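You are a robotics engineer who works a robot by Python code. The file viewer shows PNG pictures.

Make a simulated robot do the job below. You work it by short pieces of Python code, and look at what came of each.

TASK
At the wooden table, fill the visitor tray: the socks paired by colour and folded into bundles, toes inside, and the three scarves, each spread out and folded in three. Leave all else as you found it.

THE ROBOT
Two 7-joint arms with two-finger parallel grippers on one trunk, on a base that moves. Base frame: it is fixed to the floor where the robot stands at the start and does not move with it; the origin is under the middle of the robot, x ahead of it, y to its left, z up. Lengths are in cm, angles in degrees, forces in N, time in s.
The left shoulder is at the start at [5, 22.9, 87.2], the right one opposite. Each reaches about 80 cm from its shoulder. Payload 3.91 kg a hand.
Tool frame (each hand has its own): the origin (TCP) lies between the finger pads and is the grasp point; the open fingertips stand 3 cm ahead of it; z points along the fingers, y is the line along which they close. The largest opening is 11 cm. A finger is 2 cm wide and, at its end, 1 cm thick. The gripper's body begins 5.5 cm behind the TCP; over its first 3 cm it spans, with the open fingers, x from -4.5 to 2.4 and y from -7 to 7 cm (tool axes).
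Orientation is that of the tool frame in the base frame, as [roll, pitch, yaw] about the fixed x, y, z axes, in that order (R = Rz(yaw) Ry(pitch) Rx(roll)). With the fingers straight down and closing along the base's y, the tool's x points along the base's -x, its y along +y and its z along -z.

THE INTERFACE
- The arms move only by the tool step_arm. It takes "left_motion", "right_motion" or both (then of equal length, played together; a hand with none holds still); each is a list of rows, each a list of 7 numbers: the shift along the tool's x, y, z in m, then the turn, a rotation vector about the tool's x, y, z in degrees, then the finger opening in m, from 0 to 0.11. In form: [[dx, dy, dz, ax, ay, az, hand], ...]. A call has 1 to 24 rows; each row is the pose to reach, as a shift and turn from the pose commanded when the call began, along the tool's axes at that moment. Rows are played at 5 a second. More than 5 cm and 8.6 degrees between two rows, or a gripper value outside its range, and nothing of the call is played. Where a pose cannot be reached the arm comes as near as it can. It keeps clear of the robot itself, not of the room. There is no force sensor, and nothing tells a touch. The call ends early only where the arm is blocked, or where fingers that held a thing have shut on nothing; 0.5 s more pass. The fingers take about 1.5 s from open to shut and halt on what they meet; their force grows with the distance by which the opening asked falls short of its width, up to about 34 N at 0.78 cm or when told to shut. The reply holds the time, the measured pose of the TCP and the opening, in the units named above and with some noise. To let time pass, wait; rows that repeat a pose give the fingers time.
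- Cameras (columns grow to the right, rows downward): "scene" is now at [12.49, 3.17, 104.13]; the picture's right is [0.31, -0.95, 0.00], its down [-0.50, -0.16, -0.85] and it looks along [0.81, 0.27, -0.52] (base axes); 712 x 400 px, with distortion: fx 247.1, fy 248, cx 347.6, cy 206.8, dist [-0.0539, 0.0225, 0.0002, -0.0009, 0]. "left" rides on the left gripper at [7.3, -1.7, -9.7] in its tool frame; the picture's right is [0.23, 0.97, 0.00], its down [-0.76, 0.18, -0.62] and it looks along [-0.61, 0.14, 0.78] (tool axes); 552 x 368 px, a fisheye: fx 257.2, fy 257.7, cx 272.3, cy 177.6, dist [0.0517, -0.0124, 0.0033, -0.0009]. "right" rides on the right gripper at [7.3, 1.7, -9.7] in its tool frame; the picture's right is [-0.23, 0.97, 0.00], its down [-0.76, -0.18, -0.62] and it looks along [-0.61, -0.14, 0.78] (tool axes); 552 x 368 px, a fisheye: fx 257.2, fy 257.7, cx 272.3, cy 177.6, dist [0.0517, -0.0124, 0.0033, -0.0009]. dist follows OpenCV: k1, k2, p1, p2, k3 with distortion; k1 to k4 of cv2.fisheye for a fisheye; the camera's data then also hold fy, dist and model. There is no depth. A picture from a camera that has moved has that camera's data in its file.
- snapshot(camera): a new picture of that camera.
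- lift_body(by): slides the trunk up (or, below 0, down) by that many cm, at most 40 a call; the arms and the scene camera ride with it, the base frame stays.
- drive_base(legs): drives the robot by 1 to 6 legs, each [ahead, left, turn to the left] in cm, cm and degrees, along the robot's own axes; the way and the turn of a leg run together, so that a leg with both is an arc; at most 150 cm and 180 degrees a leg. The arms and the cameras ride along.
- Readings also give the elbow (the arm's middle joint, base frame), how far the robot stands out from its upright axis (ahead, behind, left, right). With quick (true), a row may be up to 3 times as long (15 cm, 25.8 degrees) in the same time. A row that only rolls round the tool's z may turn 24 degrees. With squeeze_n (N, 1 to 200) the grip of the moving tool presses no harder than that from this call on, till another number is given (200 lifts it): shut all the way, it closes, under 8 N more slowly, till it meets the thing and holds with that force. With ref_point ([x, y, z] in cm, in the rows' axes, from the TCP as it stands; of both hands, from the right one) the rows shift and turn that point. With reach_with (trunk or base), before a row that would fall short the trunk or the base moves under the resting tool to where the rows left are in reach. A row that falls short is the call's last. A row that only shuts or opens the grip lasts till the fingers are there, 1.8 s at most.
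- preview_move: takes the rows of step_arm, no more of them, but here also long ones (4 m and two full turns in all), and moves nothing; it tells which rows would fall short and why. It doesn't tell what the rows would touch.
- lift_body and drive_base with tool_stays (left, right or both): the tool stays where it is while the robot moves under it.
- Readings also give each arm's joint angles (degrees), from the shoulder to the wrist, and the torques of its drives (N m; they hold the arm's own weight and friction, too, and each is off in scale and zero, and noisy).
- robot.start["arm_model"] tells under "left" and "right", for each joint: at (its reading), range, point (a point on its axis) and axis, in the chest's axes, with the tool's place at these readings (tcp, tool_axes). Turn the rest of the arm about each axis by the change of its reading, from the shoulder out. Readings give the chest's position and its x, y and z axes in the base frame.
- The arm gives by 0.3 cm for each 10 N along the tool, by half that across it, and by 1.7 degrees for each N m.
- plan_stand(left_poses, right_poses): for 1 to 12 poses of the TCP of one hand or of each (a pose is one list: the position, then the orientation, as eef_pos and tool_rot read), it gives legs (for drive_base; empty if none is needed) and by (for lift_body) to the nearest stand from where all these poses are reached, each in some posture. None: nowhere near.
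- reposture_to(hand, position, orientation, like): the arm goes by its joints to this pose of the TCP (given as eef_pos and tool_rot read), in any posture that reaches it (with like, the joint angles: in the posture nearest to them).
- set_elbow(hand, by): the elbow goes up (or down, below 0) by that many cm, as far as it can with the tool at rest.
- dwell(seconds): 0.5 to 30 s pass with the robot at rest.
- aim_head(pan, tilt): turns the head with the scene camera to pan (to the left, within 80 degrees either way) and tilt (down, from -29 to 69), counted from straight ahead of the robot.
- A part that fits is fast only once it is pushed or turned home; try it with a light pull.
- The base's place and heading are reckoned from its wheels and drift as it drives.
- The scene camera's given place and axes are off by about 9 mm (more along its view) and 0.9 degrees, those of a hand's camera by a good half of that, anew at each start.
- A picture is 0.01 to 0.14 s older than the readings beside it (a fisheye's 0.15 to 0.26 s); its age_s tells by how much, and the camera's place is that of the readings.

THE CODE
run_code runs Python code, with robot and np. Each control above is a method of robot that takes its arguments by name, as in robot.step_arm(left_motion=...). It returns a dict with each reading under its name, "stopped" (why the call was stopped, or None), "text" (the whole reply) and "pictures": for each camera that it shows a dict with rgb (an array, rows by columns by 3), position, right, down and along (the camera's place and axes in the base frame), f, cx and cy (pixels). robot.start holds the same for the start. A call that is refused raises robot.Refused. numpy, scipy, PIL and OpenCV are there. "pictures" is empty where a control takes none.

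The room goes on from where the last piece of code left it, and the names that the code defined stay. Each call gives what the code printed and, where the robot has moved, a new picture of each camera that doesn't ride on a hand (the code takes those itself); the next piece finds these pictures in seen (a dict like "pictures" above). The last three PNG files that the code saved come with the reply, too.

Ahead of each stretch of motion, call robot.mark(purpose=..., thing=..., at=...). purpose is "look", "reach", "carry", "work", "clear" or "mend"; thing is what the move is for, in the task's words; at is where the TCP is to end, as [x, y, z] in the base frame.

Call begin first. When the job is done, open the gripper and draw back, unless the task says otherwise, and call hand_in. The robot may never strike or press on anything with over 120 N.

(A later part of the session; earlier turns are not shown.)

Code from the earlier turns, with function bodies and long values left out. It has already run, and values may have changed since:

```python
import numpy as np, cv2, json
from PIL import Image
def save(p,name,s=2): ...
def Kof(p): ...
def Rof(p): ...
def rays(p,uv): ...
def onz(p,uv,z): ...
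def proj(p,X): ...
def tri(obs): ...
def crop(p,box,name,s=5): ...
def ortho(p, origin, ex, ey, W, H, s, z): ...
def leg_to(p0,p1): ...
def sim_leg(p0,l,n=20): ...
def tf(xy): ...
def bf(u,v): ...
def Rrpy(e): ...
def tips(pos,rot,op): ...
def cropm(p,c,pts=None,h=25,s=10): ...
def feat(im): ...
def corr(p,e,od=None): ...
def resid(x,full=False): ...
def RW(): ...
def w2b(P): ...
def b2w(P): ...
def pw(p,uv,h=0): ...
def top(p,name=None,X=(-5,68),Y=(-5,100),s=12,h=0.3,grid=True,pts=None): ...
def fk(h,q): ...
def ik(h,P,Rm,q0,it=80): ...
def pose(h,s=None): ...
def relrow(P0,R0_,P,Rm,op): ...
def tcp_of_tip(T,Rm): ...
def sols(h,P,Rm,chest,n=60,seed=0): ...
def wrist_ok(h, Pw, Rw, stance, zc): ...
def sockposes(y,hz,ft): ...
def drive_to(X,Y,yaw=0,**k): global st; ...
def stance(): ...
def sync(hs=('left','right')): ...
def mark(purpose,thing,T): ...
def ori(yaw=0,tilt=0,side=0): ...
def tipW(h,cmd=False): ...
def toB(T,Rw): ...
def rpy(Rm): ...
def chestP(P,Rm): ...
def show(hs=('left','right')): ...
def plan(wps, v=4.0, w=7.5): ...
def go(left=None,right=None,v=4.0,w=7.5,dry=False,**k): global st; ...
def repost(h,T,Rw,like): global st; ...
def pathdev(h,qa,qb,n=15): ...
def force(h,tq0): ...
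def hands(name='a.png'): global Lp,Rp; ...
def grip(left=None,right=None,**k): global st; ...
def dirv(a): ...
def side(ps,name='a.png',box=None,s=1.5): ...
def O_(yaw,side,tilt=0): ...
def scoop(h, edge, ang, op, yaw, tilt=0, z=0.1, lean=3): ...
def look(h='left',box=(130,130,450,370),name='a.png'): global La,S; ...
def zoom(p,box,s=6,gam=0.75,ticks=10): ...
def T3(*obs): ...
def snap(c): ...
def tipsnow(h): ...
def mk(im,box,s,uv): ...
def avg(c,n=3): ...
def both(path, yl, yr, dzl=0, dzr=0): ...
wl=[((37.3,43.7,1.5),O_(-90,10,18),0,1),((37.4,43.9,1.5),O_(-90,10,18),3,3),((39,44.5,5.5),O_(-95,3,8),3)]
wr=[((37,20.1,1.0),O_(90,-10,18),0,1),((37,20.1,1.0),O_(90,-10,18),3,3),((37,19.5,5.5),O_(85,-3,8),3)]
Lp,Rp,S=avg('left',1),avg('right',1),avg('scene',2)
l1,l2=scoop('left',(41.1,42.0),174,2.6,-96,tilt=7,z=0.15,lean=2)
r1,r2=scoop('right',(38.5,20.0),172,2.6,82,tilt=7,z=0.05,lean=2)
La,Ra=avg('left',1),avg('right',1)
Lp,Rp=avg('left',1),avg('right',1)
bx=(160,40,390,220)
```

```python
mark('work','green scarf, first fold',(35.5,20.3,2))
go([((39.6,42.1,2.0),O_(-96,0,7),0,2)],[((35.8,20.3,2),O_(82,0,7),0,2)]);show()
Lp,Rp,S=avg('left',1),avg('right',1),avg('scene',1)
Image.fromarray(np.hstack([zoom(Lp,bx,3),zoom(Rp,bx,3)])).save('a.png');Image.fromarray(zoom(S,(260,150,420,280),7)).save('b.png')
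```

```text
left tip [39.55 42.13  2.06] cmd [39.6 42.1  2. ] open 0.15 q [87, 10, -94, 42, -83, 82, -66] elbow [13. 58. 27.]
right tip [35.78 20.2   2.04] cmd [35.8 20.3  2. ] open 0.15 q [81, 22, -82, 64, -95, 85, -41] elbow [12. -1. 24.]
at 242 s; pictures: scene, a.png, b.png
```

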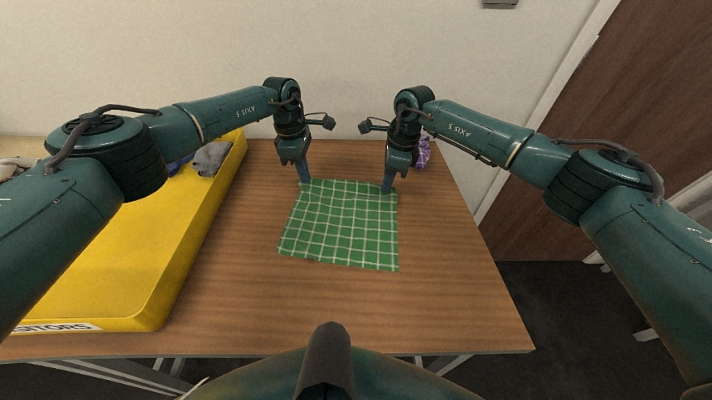

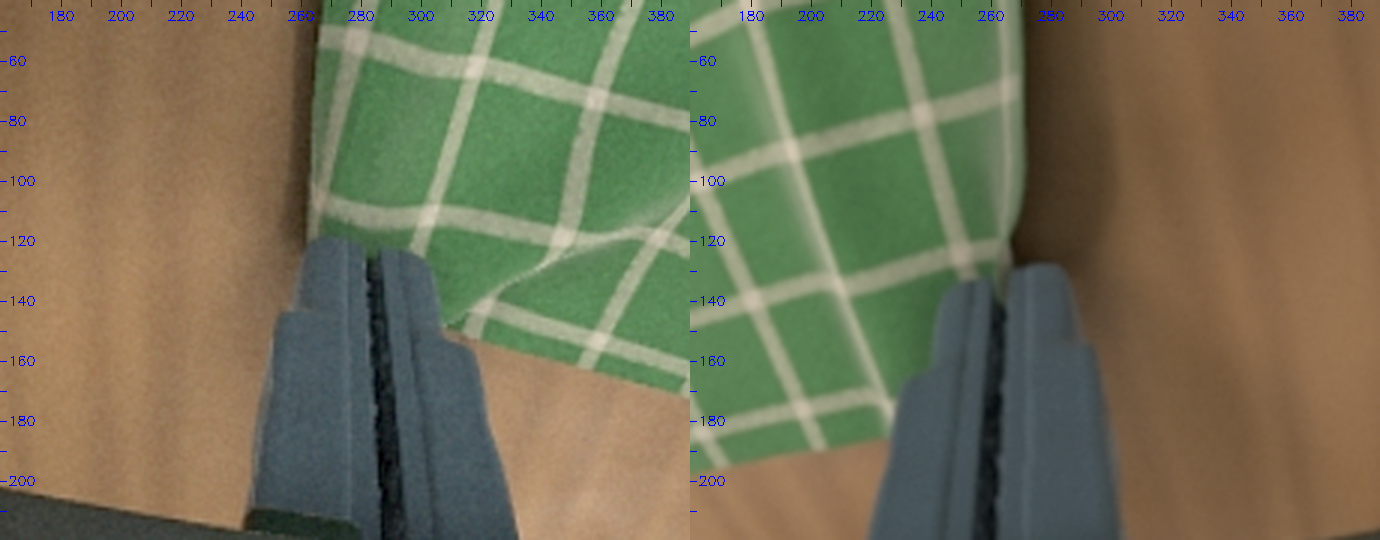

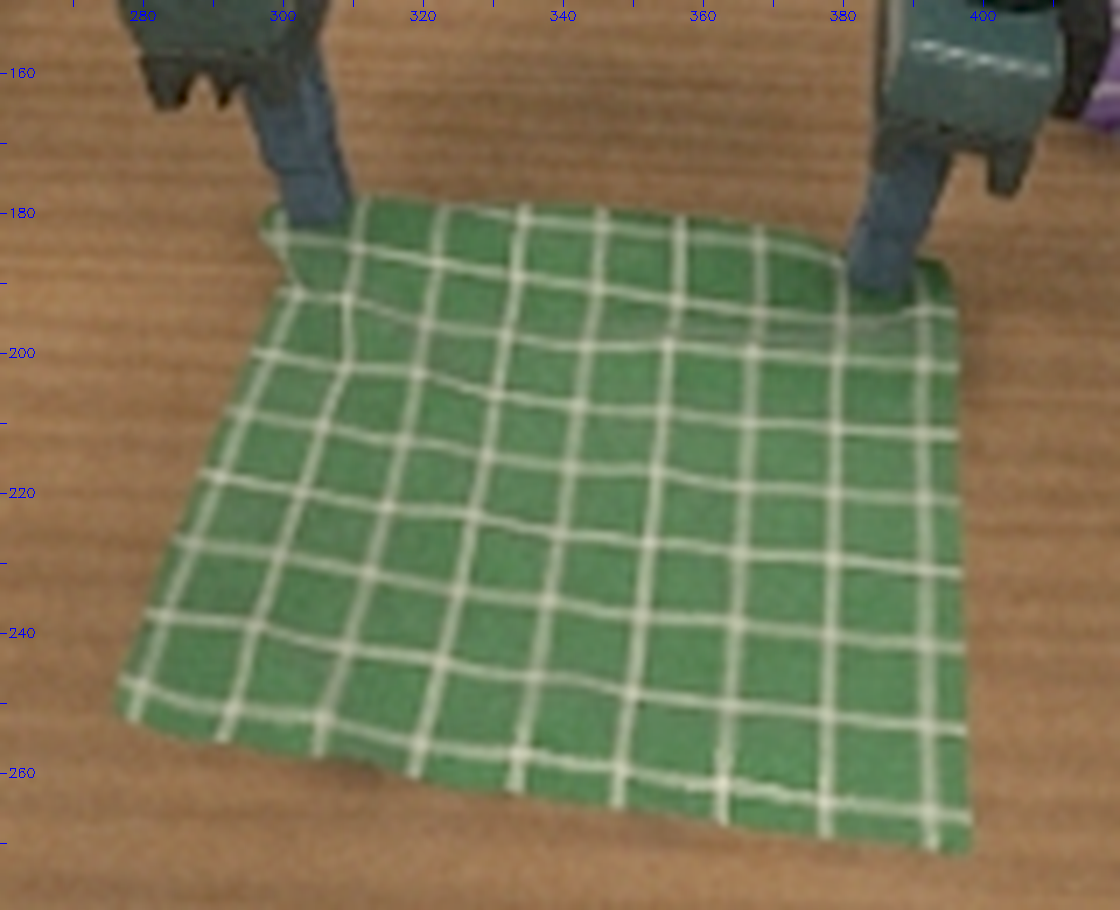

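```python
NL,NR=pw(S,[(276,251),(398,271)],0.2);print(NL,NR,np.linalg.norm(NL-NR))
bv=(NL-NR)/np.linalg.norm(NL-NR);av=np.array([bv[1],-bv[0],0]);ang=np.degrees(np.arctan2(av[1],av[0]));print(ang)
def arcs(h,P0,P1,yaw0,yaw1,lean,tilt=7,hmax=None):
    P0=np.array(P0,float);P1=np.array(P1,float);D=np.linalg.norm((P1-P0)[:2]);hm=hmax or 0.46*D;out=[]
    for f,hz in[(0.12,0.68),(0.33,0.96),(0.55,1.0),(0.78,0.8),(0.94,0.42),(1,0)]:
        P=P0+(P1-P0)*f;P[2]=max(P1[2]+(hm-P1[2])*hz,P1[2]) if f>0.5 else max(hm*hz,P0[2]);out.append((P,O_(yaw0+(yaw1-yaw0)*f,lean*min(1,f*1.1),tilt),0))
    return out
PL=NL-2.2*bv+10.7*av+[0,0.8,0];PR=NR+2.5*bv+10.7*av+[0,-0.3,0];PL[2]=1.7;PR[2]=1.4;print(PL,PR)
wl=arcs('left',tipW('left',True)[0],PL,-96,-90+ang,36);wr=arcs('right',tipW('right',True)[0],PR,82,90+ang,-36)
go(wl,wr,dry=True)
mark('work','green scarf, first fold',PR);go(wl,wr,v=2.5);show()
Lp,Rp,S=avg('left',1),avg('right',1),avg('scene',1)
side([Lp,Rp]);top(S,'b.png',X=(8,44),Y=(14,50),s=22,h=0.2)
```

```text
[18.46 44.94  0.2 ] [13.92 20.16  0.2 ] 25.191810239456746
-10.384747100546319
[28.59 41.65  1.7 ] [24.89 20.4   1.4 ]
9 rows: every row is in reach
left tip [28.51 41.64  1.78] cmd [28.59 41.65  1.7 ] open 0.12 q [88, 41, -105, 115, -134, 59, -9] elbow [ 7. 74. 27.]
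right tip [24.85 20.36  1.49] cmd [24.89 20.4   1.4 ] open 0.19 q [77, 39, -95, 122, -142, 83, 12] elbow [ 7. -9. 23.]
at 244 s; pictures: scene, a.png, b.png
```

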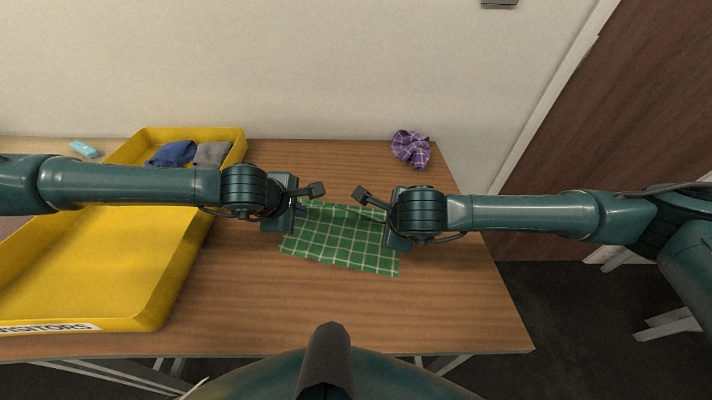

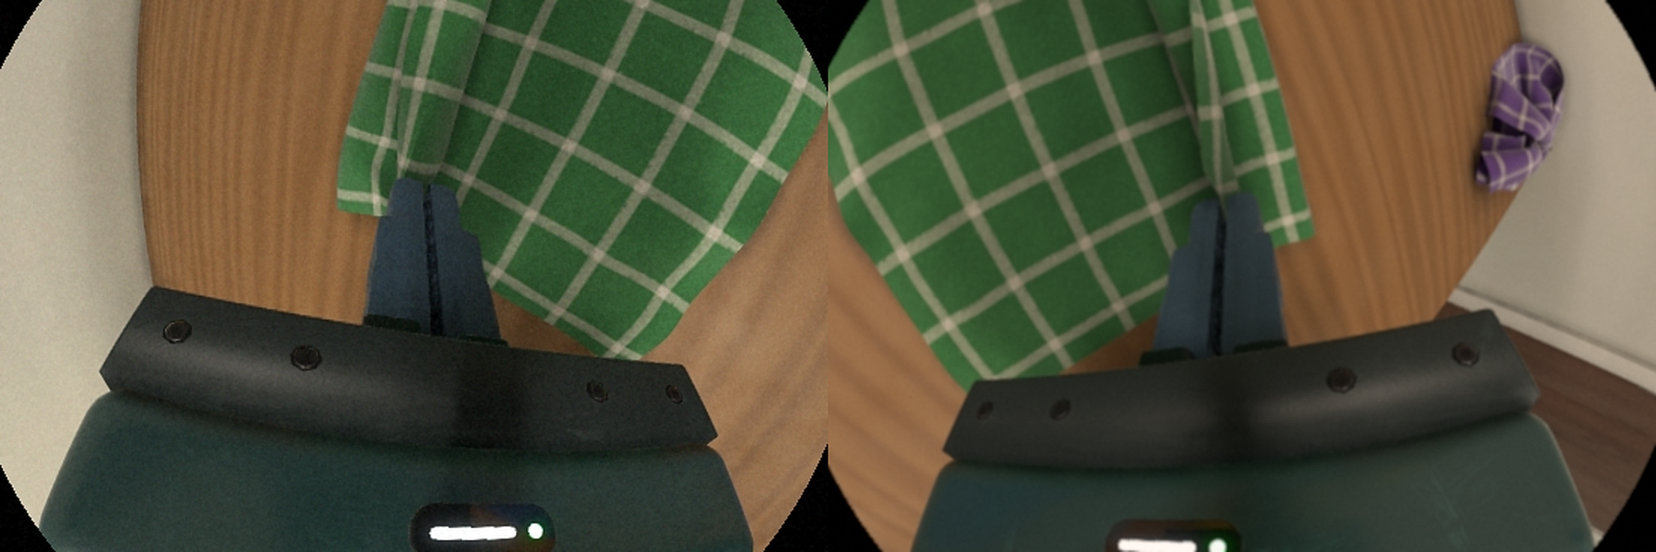

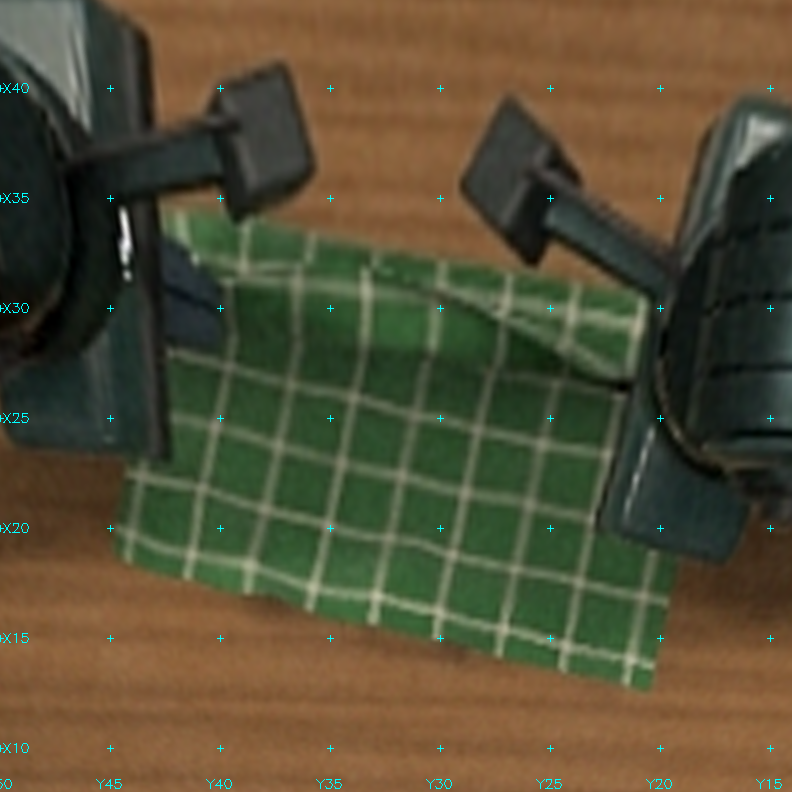

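```python
Lp,Rp,S=avg('left',2),avg('right',1),avg('scene',3)
Image.fromarray(np.hstack([zoom(Lp,(210,0,370,170),5),zoom(Rp,(180,0,340,170),5)])).save('a.png');Image.fromarray(zoom(S,(285,185,405,265),10)).save('b.png')
```

```text
at 244 s; pictures: a.png, b.png
```

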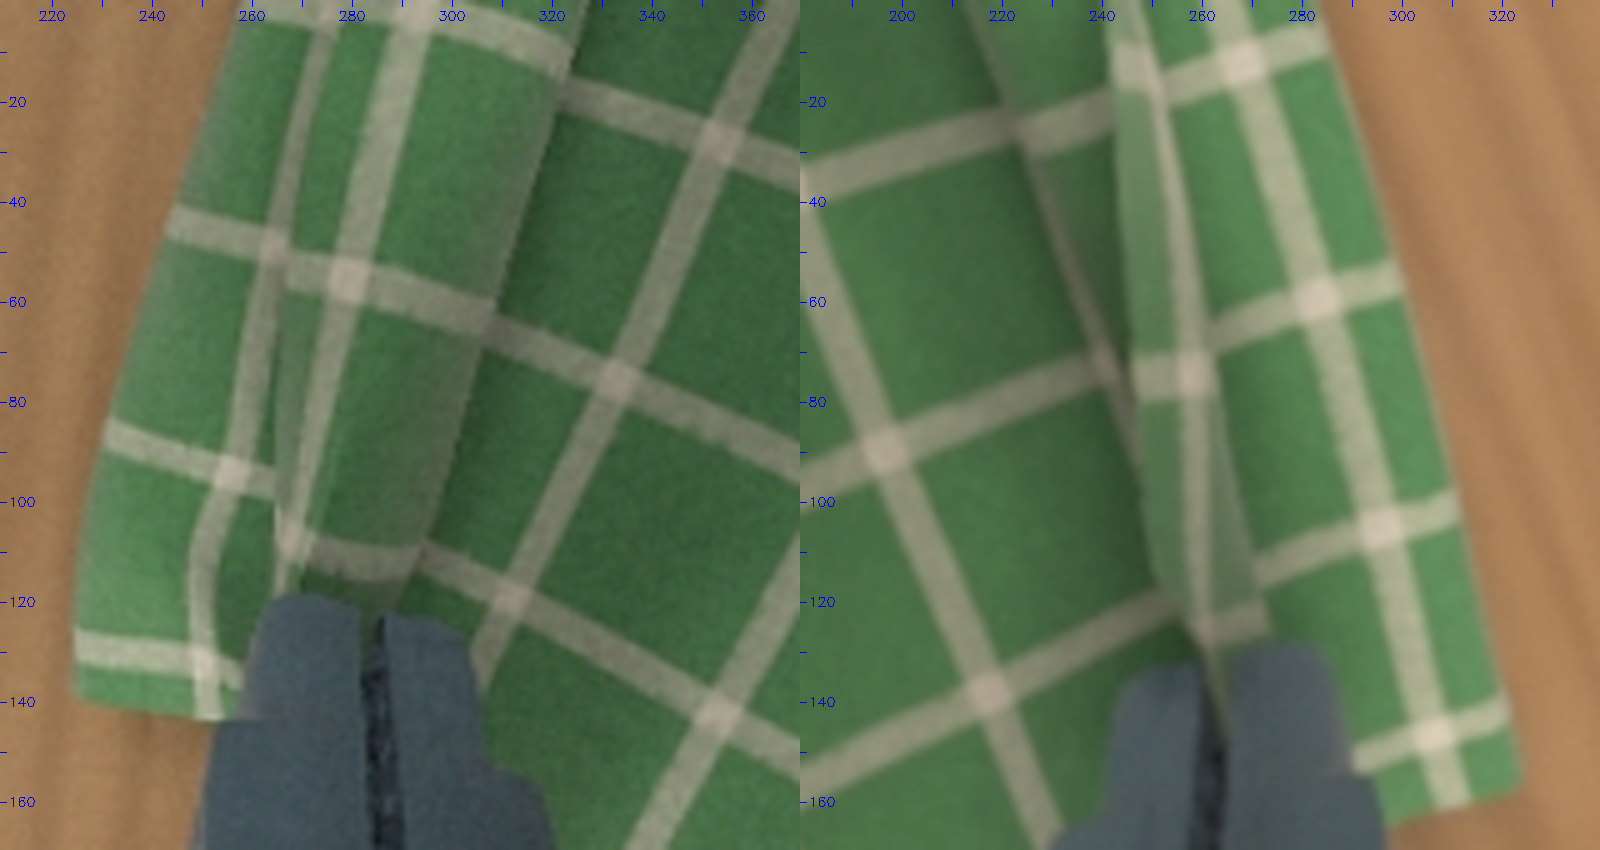

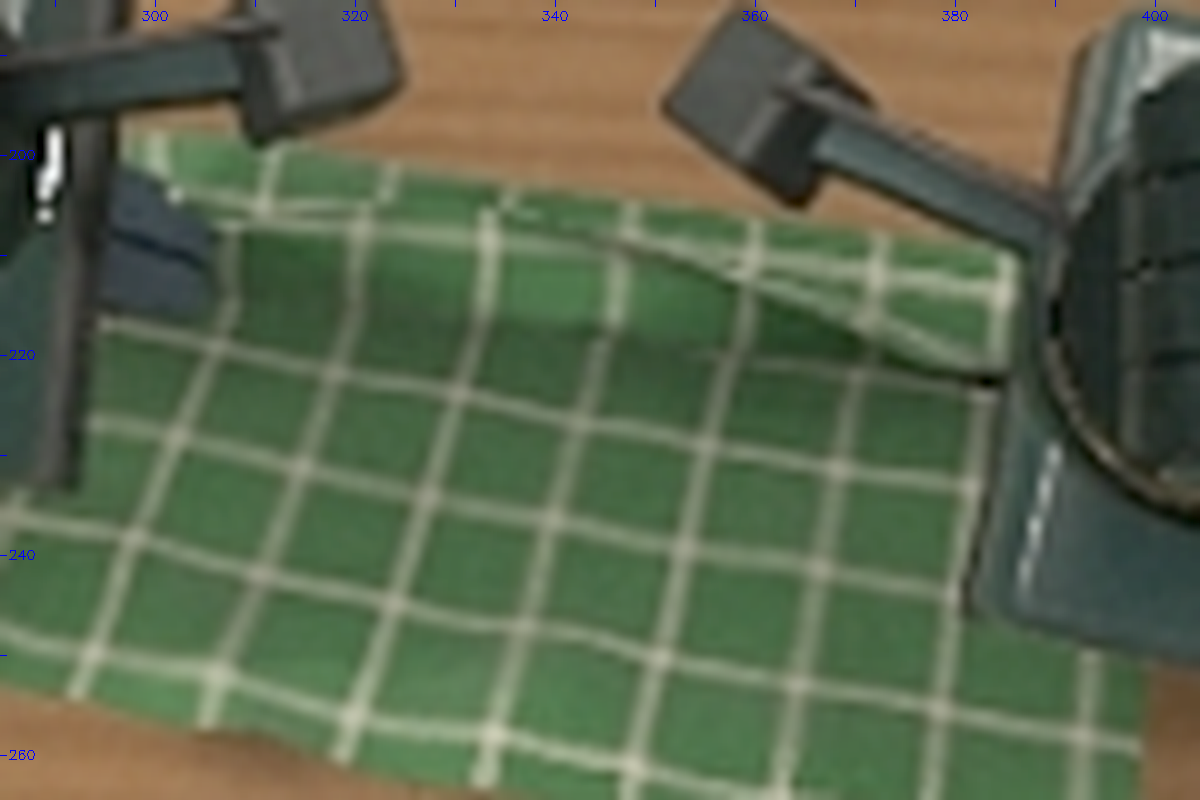

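```python
NL,NR=pw(S,[(277,253),(398.5,275)],0.2);print(NL,NR)
def at(N,sgn,off,s,z,dy): P=N+sgn*off*bv+s*av+[0,dy,0];P[2]=z;return P
def pair(seq,offs=(2.2,2.5),dy=(0.8,-0.3),tilt=7):
    # seq: (distance from the near edge, height, lean of the fingers away from me, opening[,rows])
    return ([(at(NL,-1,offs[0],q[0],q[1]+0.25,dy[0]),O_(-90+ang,q[2],tilt),*q[3:]) for q in seq],[(at(NR,1,offs[1],q[0],q[1],dy[1]),O_(90+ang,-q[2],tilt),*q[3:]) for q in seq])
wl,wr=pair([(13,5.6,36,0),(16.8,6.6,34,0),(14,6.2,40,0),(11.5,4.3,46,0)])
go(wl,wr,dry=True)
mark('mend','green scarf, first fold',wr[-1][0]);go(wl,wr,v=2.2);show()
Lp,Rp,S=avg('left',1),avg('right',1),avg('scene',2)
Image.fromarray(np.hstack([zoom(Lp,(190,0,390,200),4),zoom(Rp,(160,0,360,200),4)])).save('a.png');Image.fromarray(zoom(S,(270,175,420,285),8)).save('b.png')
```

```text
[18.01 44.67  0.2 ] [13.07 20.18  0.2 ]
5 rows: every row is in reach
left tip [28.91 41.26  4.65] cmd [28.92 41.23  4.55] open 0.12 q [87, 43, -104, 121, -147, 62, -1] elbow [ 7. 74. 27.]
right tip [24.8  20.2   4.38] cmd [24.84 20.26  4.3 ] open 0.19 q [78, 38, -97, 128, -152, 89, 17] elbow [ 7. -9. 23.]
at 247 s; pictures: scene, a.png, b.png
```

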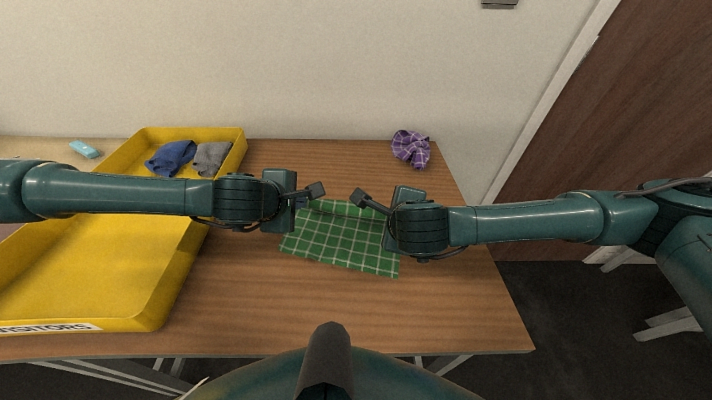

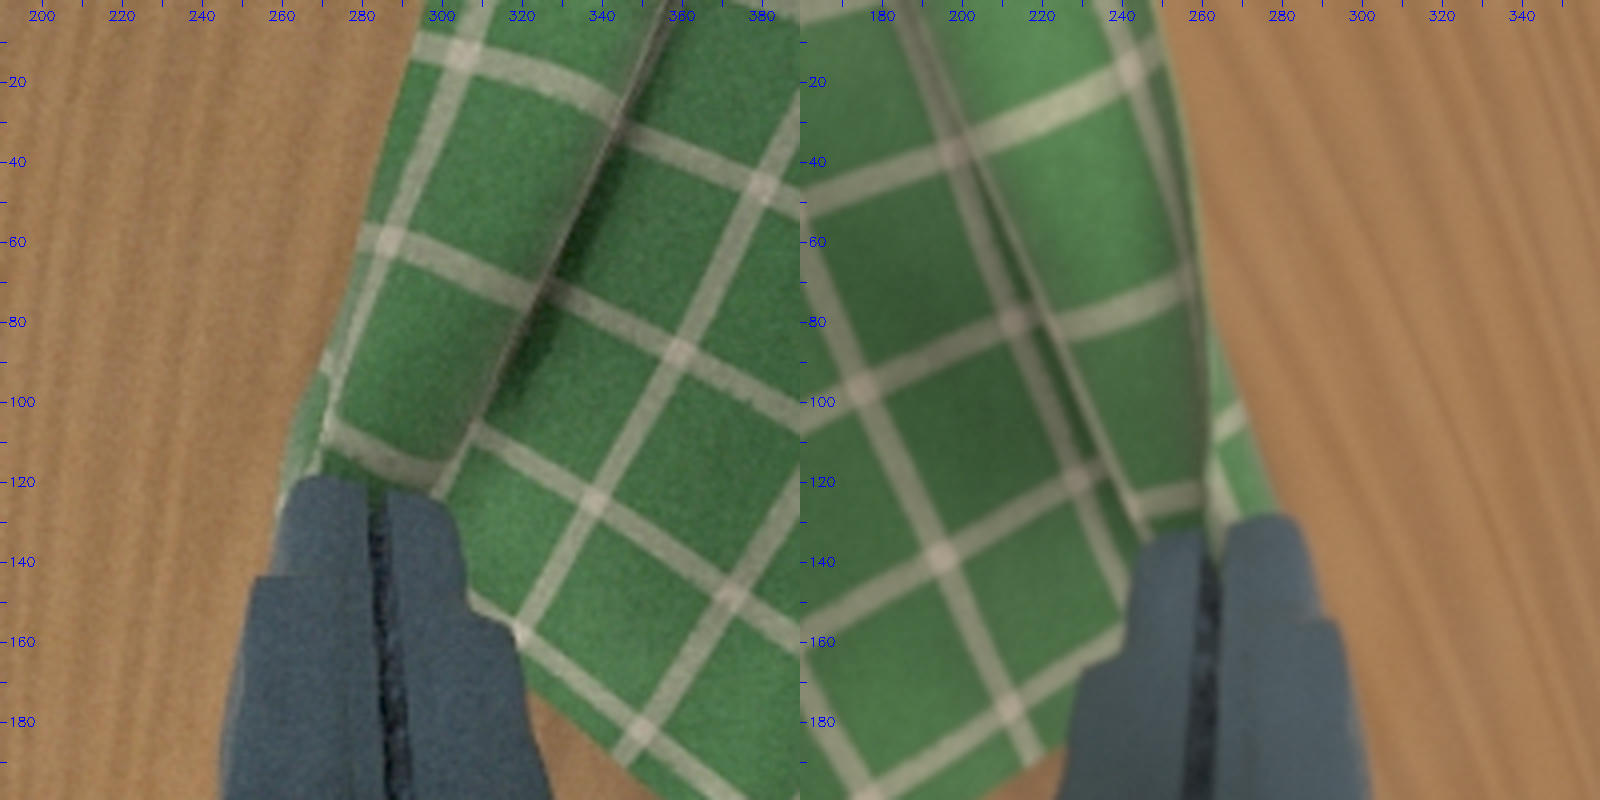

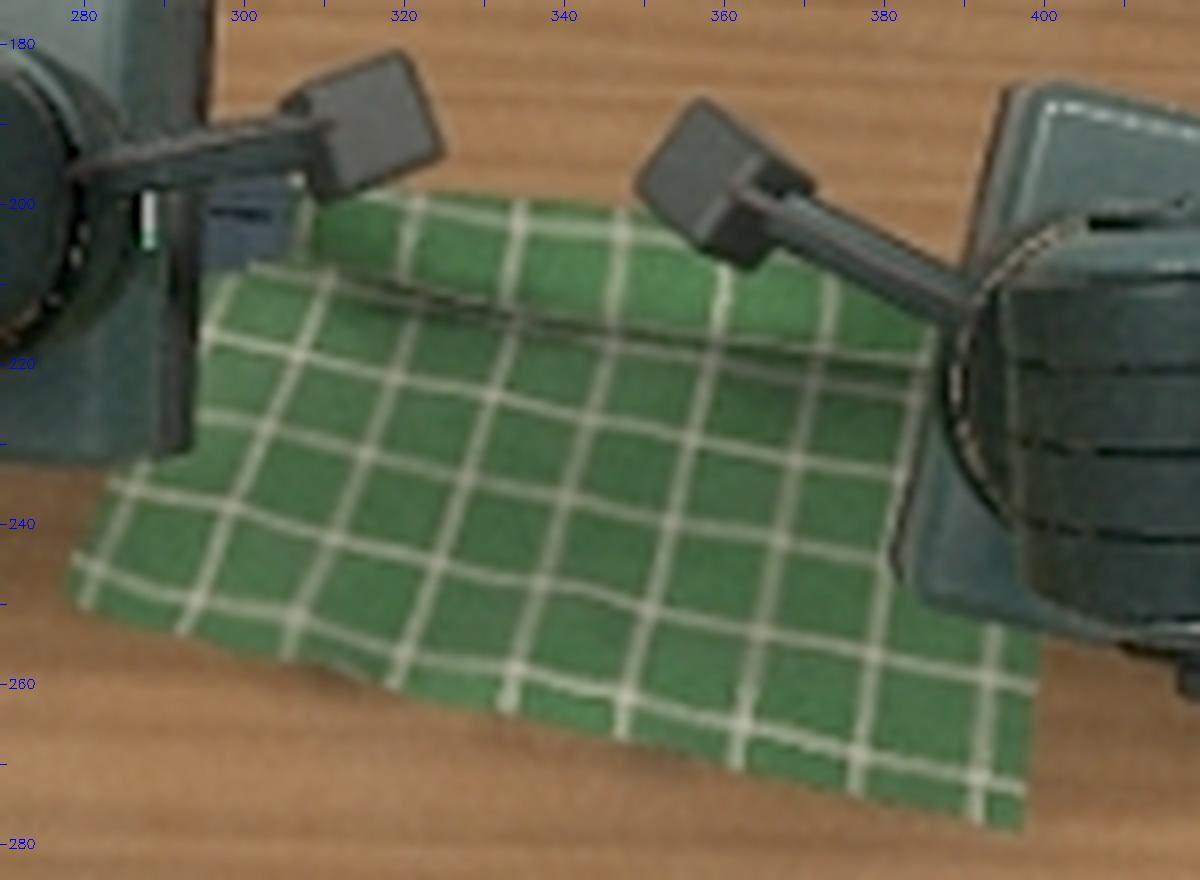

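```python
wl,wr=pair([(11.3,3.7,46,1.6,2),(9.5,3.2,44,2.0),(6,3.2,36,2.2),(2,5,12,2.6),(0.8,5,0,2.6)])
go(wl,wr,dry=True)
mark('clear','green scarf',wr[-1][0]);go(wl,wr,v=2.2);show()
Lp,Rp,S=avg('left',1),avg('right',1),avg('scene',2)
Image.fromarray(np.hstack([top(p,X=(6,40),Y=(14,50),s=17,h=0.2) for p in(S,Lp,Rp)])).save('a.png');side([Lp,Rp],'b.png')
```

```text
11 rows: every row is in reach
left tip [18.32 43.17  5.34] cmd [18.4  43.16  5.25] open 2.6 q [96, 40, -99, 112, -84, 77, -30] elbow [ 7. 73. 31.]
right tip [14.27 22.16  5.06] cmd [14.31 22.19  5.  ] open 2.6 q [79, 41, -81, 122, -96, 89, 1] elbow [  7. -10.  24.]
at 250 s; pictures: scene, a.png, b.png
```

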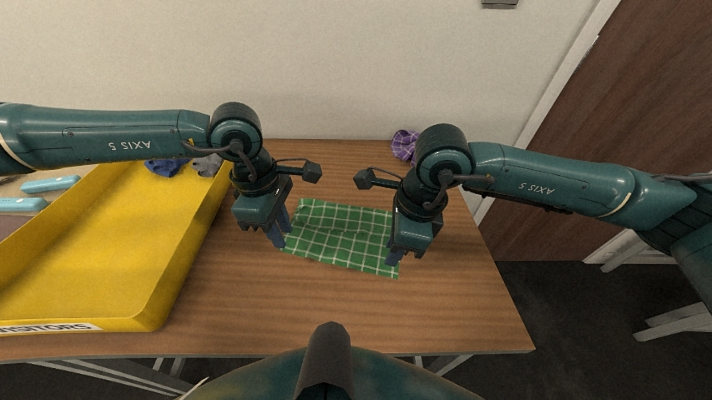

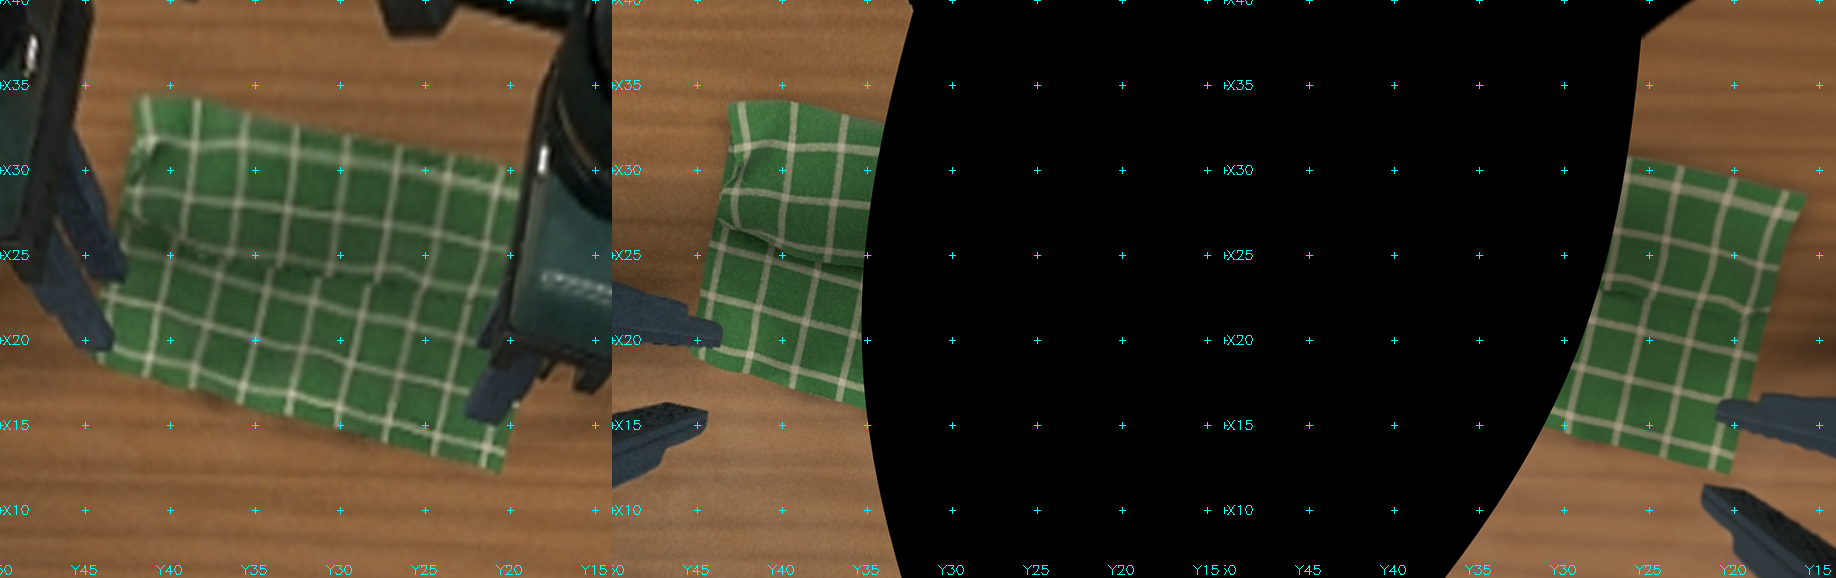

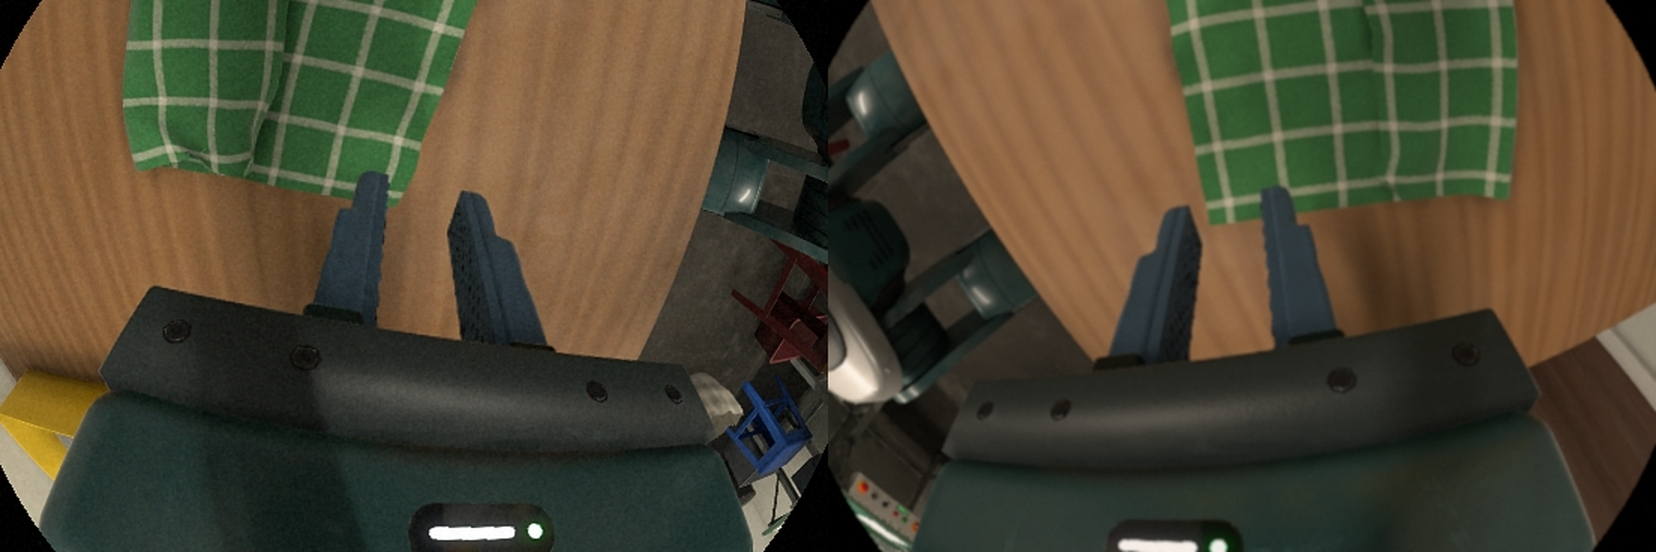

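```python
def scoop(h,edge,ang,op,yaw,tilt=0,z=0.1,lean=2):
    d=dirv(ang);sg=np.sign(dirv(yaw+90)@d);c=np.array([edge[0],edge[1],0])+op/2*d+[0,0,z];R1=ori(yaw,tilt,sg*lean)
    n=max(2,int(round((op-1.3)/0.7)));os_=list(np.linspace(op,1.3,n+1))+[0,0,0]
    seq=[(c+d*min(op-os_[min(i+1,len(os_)-1)],op-0.3)/2,R1,os_[i],1) for i in range(len(os_))]
    return [(c,R1,op,3)],seq
l1,l2=scoop('left',(17.6,43.3),-13,2.7,-103,tilt=6,z=0.1)
r1,r2=scoop('right',(12.3,22.6),-14.5,2.7,75.5,tilt=6,z=0.0)
mark('reach','green scarf, near edge',r1[-1][0])
go(l1,r1);show()
La,Ra=avg('left',1),avg('right',1)
mark('work','green scarf, near edge',r2[-1][0]);go(l2,r2);show()
Lp,Rp,S=avg('left',1),avg('right',1),avg('scene',1)
Image.fromarray(np.vstack([np.hstack([zoom(La,bx,3),zoom(Ra,bx,3)]),np.hstack([zoom(Lp,bx,3),zoom(Rp,bx,3)])])).save('a.png')
Image.fromarray(np.hstack([top(p,X=(6,40),Y=(14,50),s=17,h=0.2) for p in(S,Lp,Rp)])).save('b.png')
```

```text
left tip [18.89 43.03  0.3 ] cmd [18.92 43.    0.1 ] open 2.6 q [92, 39, -104, 111, -92, 71, -31] elbow [ 8. 73. 29.]
right tip [13.64 22.21  0.25] cmd [13.61 22.26  0.  ] open 2.6 q [74, 40, -86, 123, -106, 86, 8] elbow [ 7. -9. 22.]
left tip [20.1  42.69  0.31] cmd [20.08 42.73  0.1 ] open 0.03 q [92, 37, -104, 108, -91, 72, -33] elbow [ 8. 72. 29.]
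right tip [14.8  21.95  0.3 ] cmd [14.77 21.96  0.  ] open 0.22 q [74, 40, -85, 121, -106, 86, 5] elbow [ 7. -9. 22.]
at 257 s; pictures: scene, a.png, b.png
```

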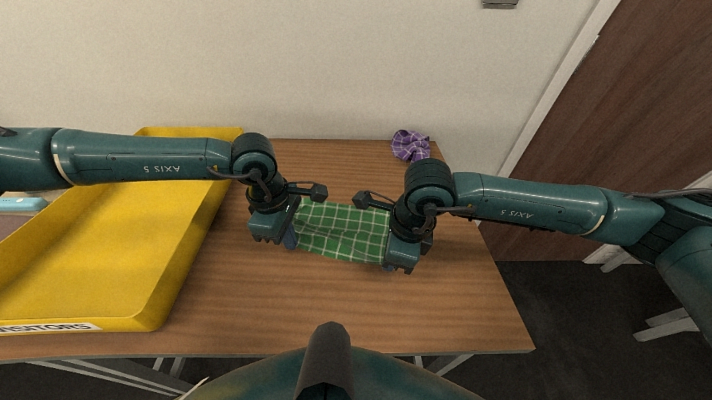

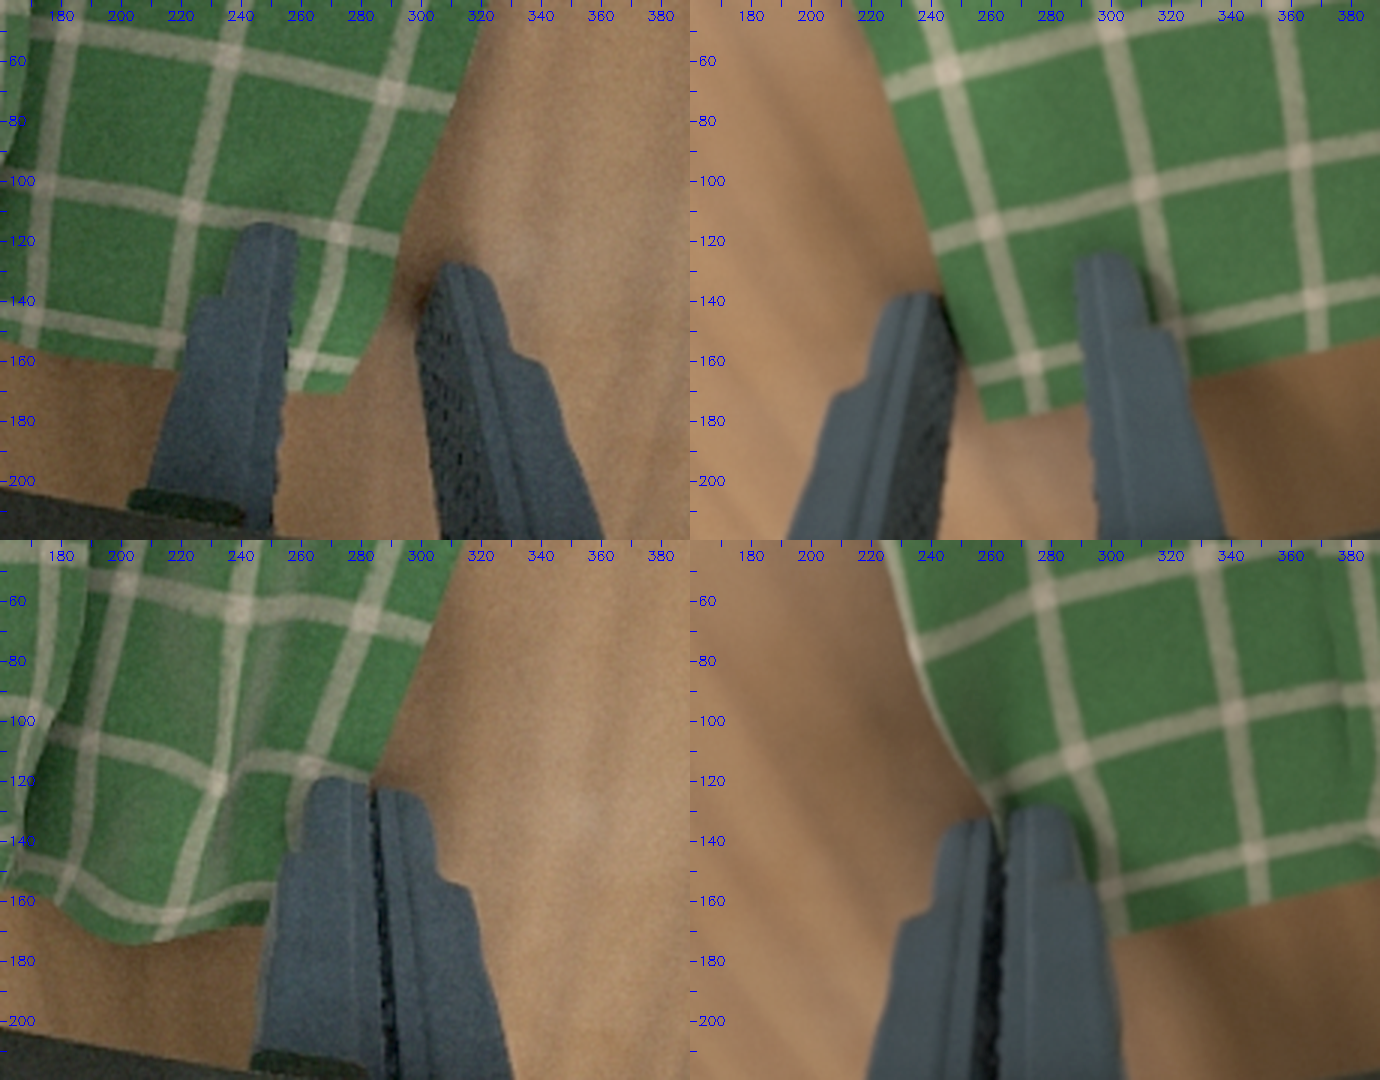

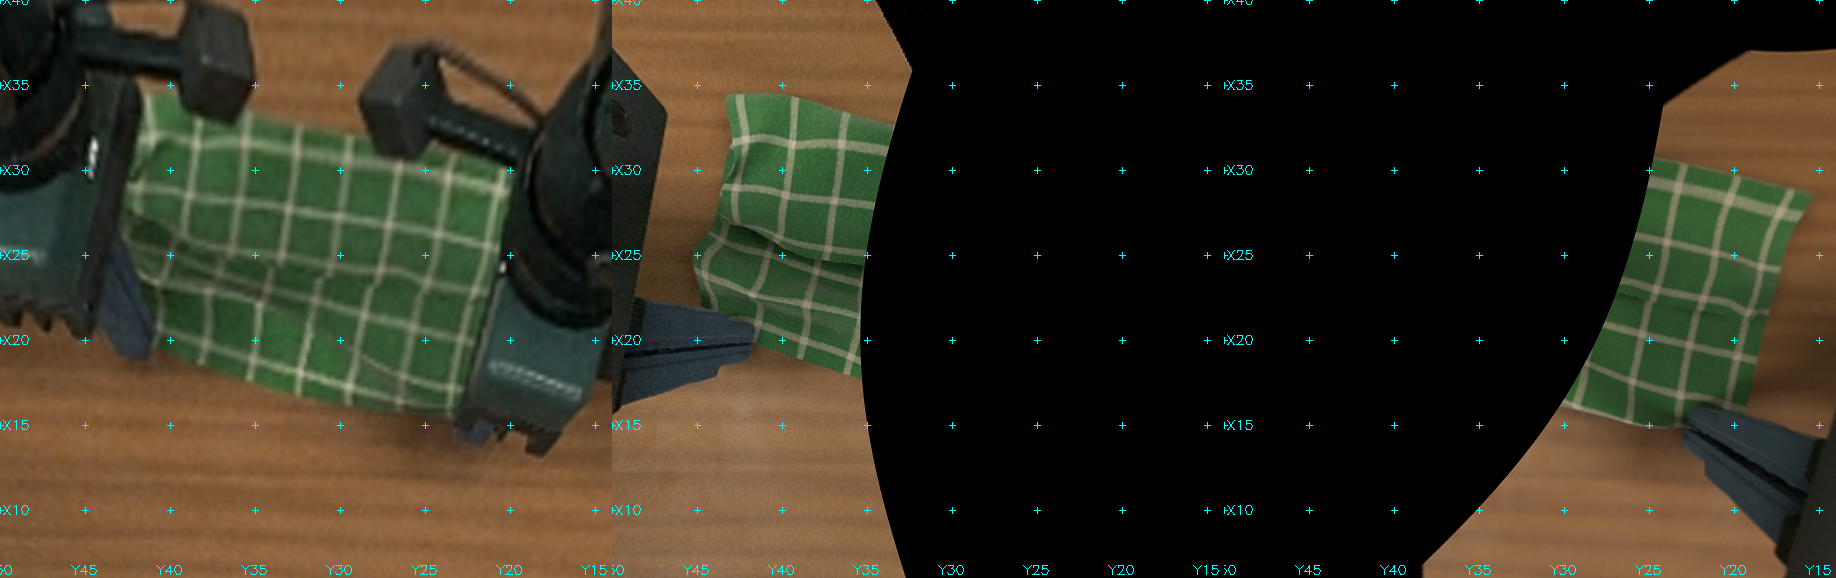

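```python
mark('mend','green scarf, near edge',(19.3,43,1.8))
go([((19.8,42.8,1.5),O_(-103,0,3),1.5,2),((19.4,42.9,1.8),O_(-103,0,3),3,2)]);Lp=avg('left',1)
Image.fromarray(np.hstack([zoom(Lp,bx,4),top(Lp,X=(12,30),Y=(34,50),s=40,h=0.2)])).save('a.png')
```

```text
at 258 s; pictures: scene, a.png
```

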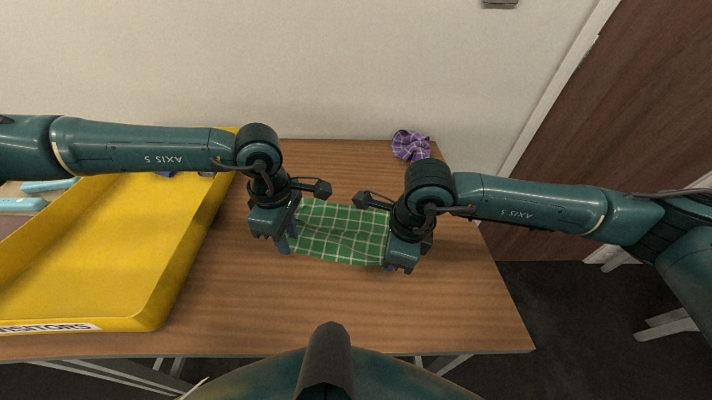

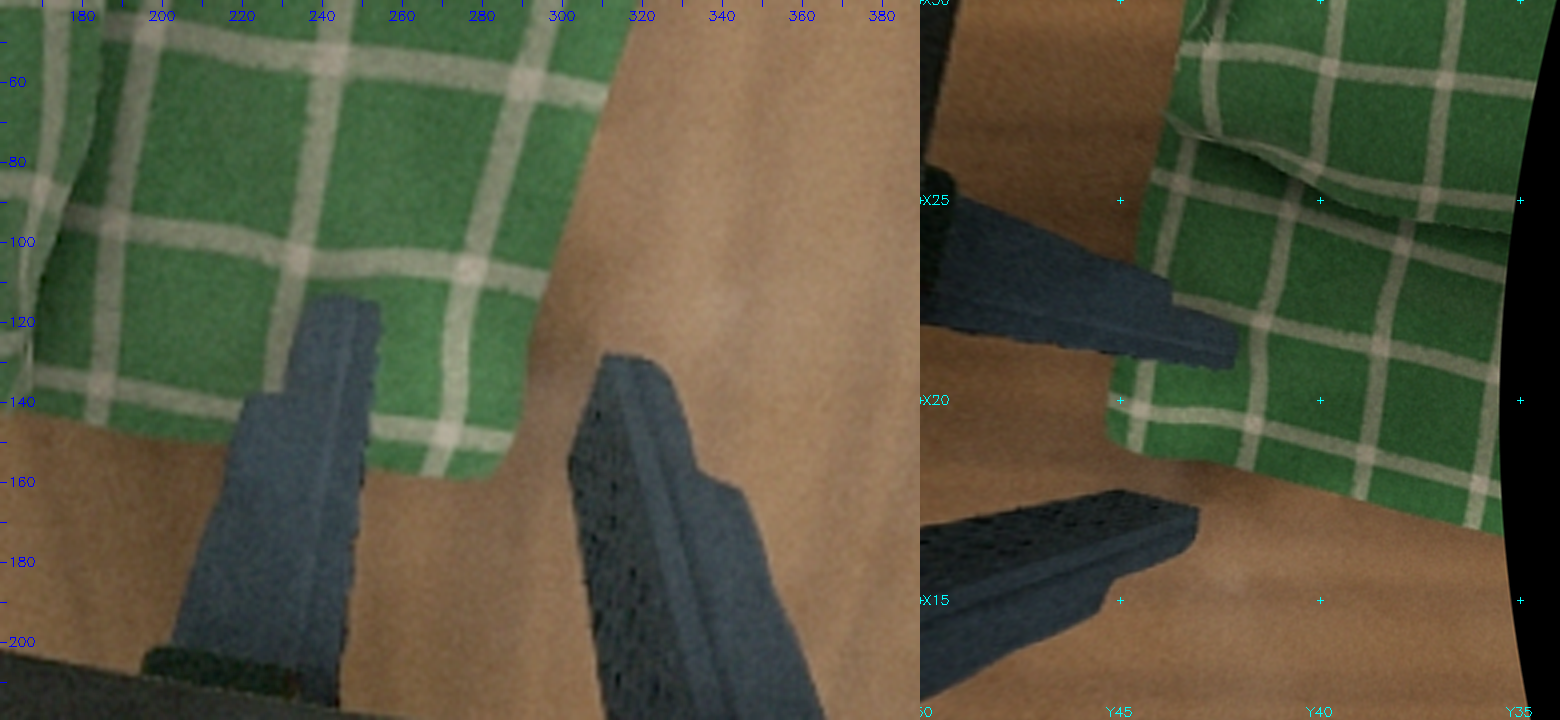

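```python
l1,l2=scoop('left',(18.1,43.1),-13,3.0,-103,tilt=3,z=-0.05,lean=-0.5)
mark('mend','green scarf, near edge',l2[-1][0]);go(l1);go(l2);show(['left']);Lp=avg('left',1)
Image.fromarray(np.hstack([zoom(Lp,bx,4),top(Lp,X=(12,30),Y=(34,50),s=40,h=0.2)])).save('a.png')
```

```text
left tip [20.9  42.43  0.28] cmd [20.88 42.46 -0.05] open 0.19 q [92, 34, -104, 104, -90, 75, -34] elbow [ 9. 70. 29.]
at 261 s; pictures: scene, a.png
```

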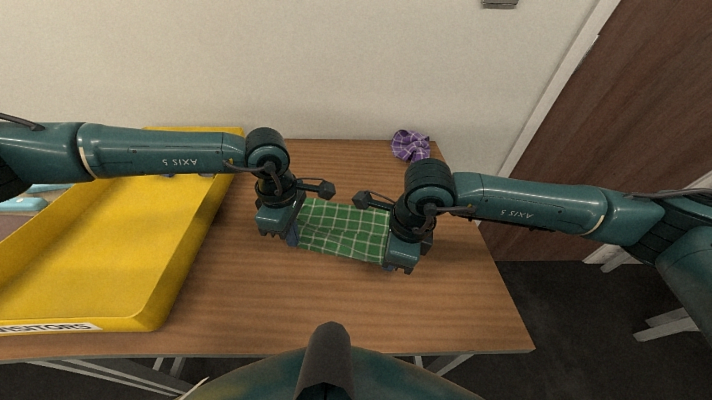

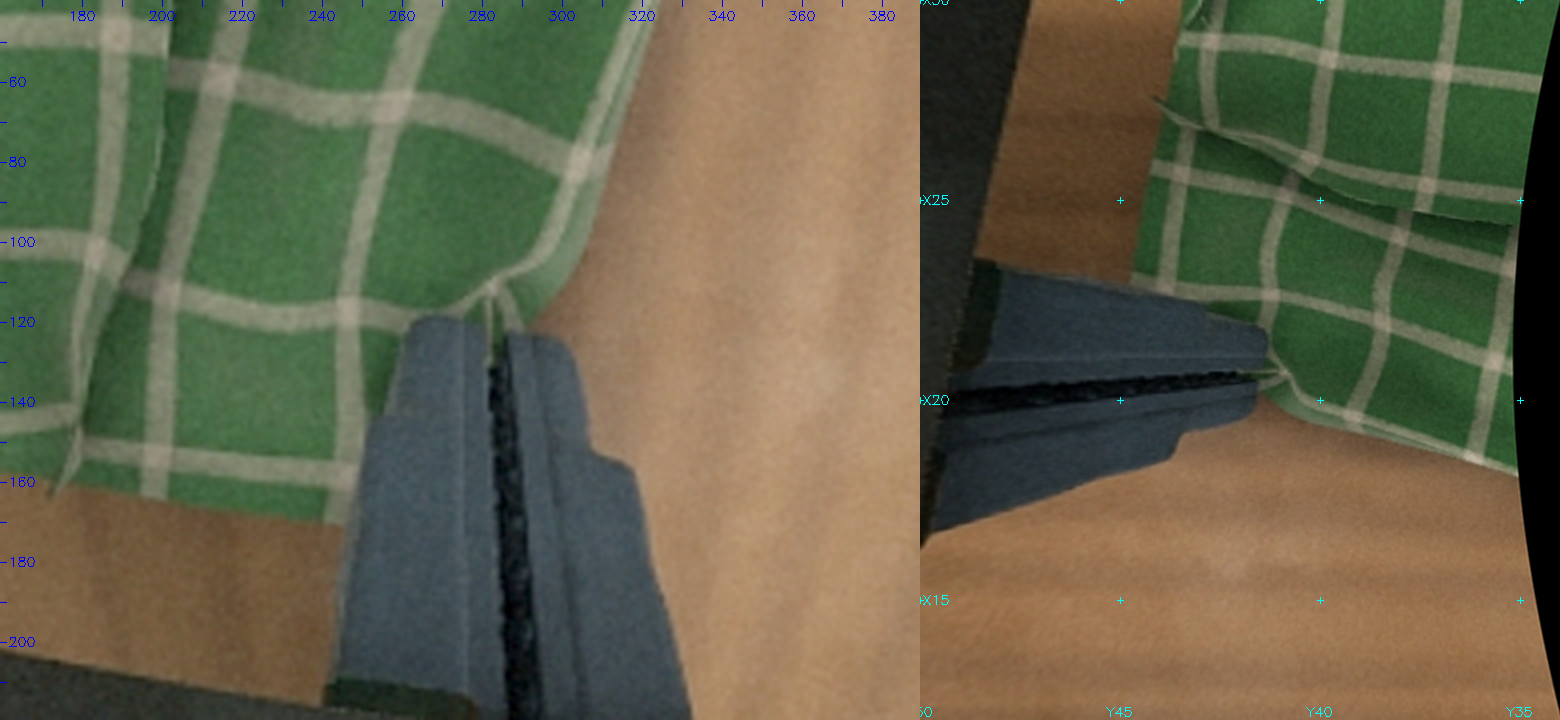

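```python
def foldarc(P0,a_,r,yaw,lean,tilt,z0=0.0):
    d=dirv(a_);P0=np.array([P0[0],P0[1],0.]);out=[]
    for f,hz,k in[(0.12,0.52,0),(0.5,0.9,0.25),(1.0,1.02,0.55),(1.45,0.93,0.85),(1.78,0.72,1)]:
        out.append((P0+d*f*r+[0,0,hz*r+z0],O_(yaw,lean*k,tilt),0))
    return out
def brush(P0,a_,r,yaw,lean,tilt,z0=0.0,zb=3.0):
    d=dirv(a_);P0=np.array([P0[0],P0[1],0.])
    return [(P0+d*1.85*r+[0,0,0.64*r+z0],O_(yaw,lean,tilt),1.6,2),(P0+d*(1.85*r+1.8)+[0,0,zb+z0],O_(yaw,lean*0.8,tilt),2.0),(P0+d*(1.85*r+4.5)+[0,0,zb+z0+0.3],O_(yaw,lean*0.5,tilt),2.2)]
PL0,PR0=tipW('left')[0],tipW('right')[0]
wl=foldarc(PL0,-10,5.5,-101,-27,6,0.3);wr=foldarc(PR0,-13.5,6.0,76.5,32,6,0.1)
bl=brush(PL0,-10,5.5,-101,-27,6,0.3);br=brush(PR0,-13.5,6.0,76.5,32,6,0.1)
go(wl+bl,wr+br,dry=True,v=2.2)
mark('work','green scarf, second fold',wr[-1][0]);go(wl,wr,v=2.2);show()
Lp,Rp,S=avg('left',1),avg('right',1),avg('scene',2)
side([Lp,Rp]);Image.fromarray(zoom(S,(270,165,420,275),8)).save('b.png')
```

```text
15 rows: every row is in reach
left tip [30.51 40.65  4.29] cmd [30.54 40.73  4.26] open 0.19 q [88, 0, -100, 28, -69, 108, -74] elbow [13. 53. 27.]
right tip [25.15 19.45  4.45] cmd [25.17 19.47  4.42] open 0.22 q [78, 24, -78, 63, -74, 106, -36] elbow [11. -2. 23.]
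at 264 s; pictures: scene, a.png, b.png
```

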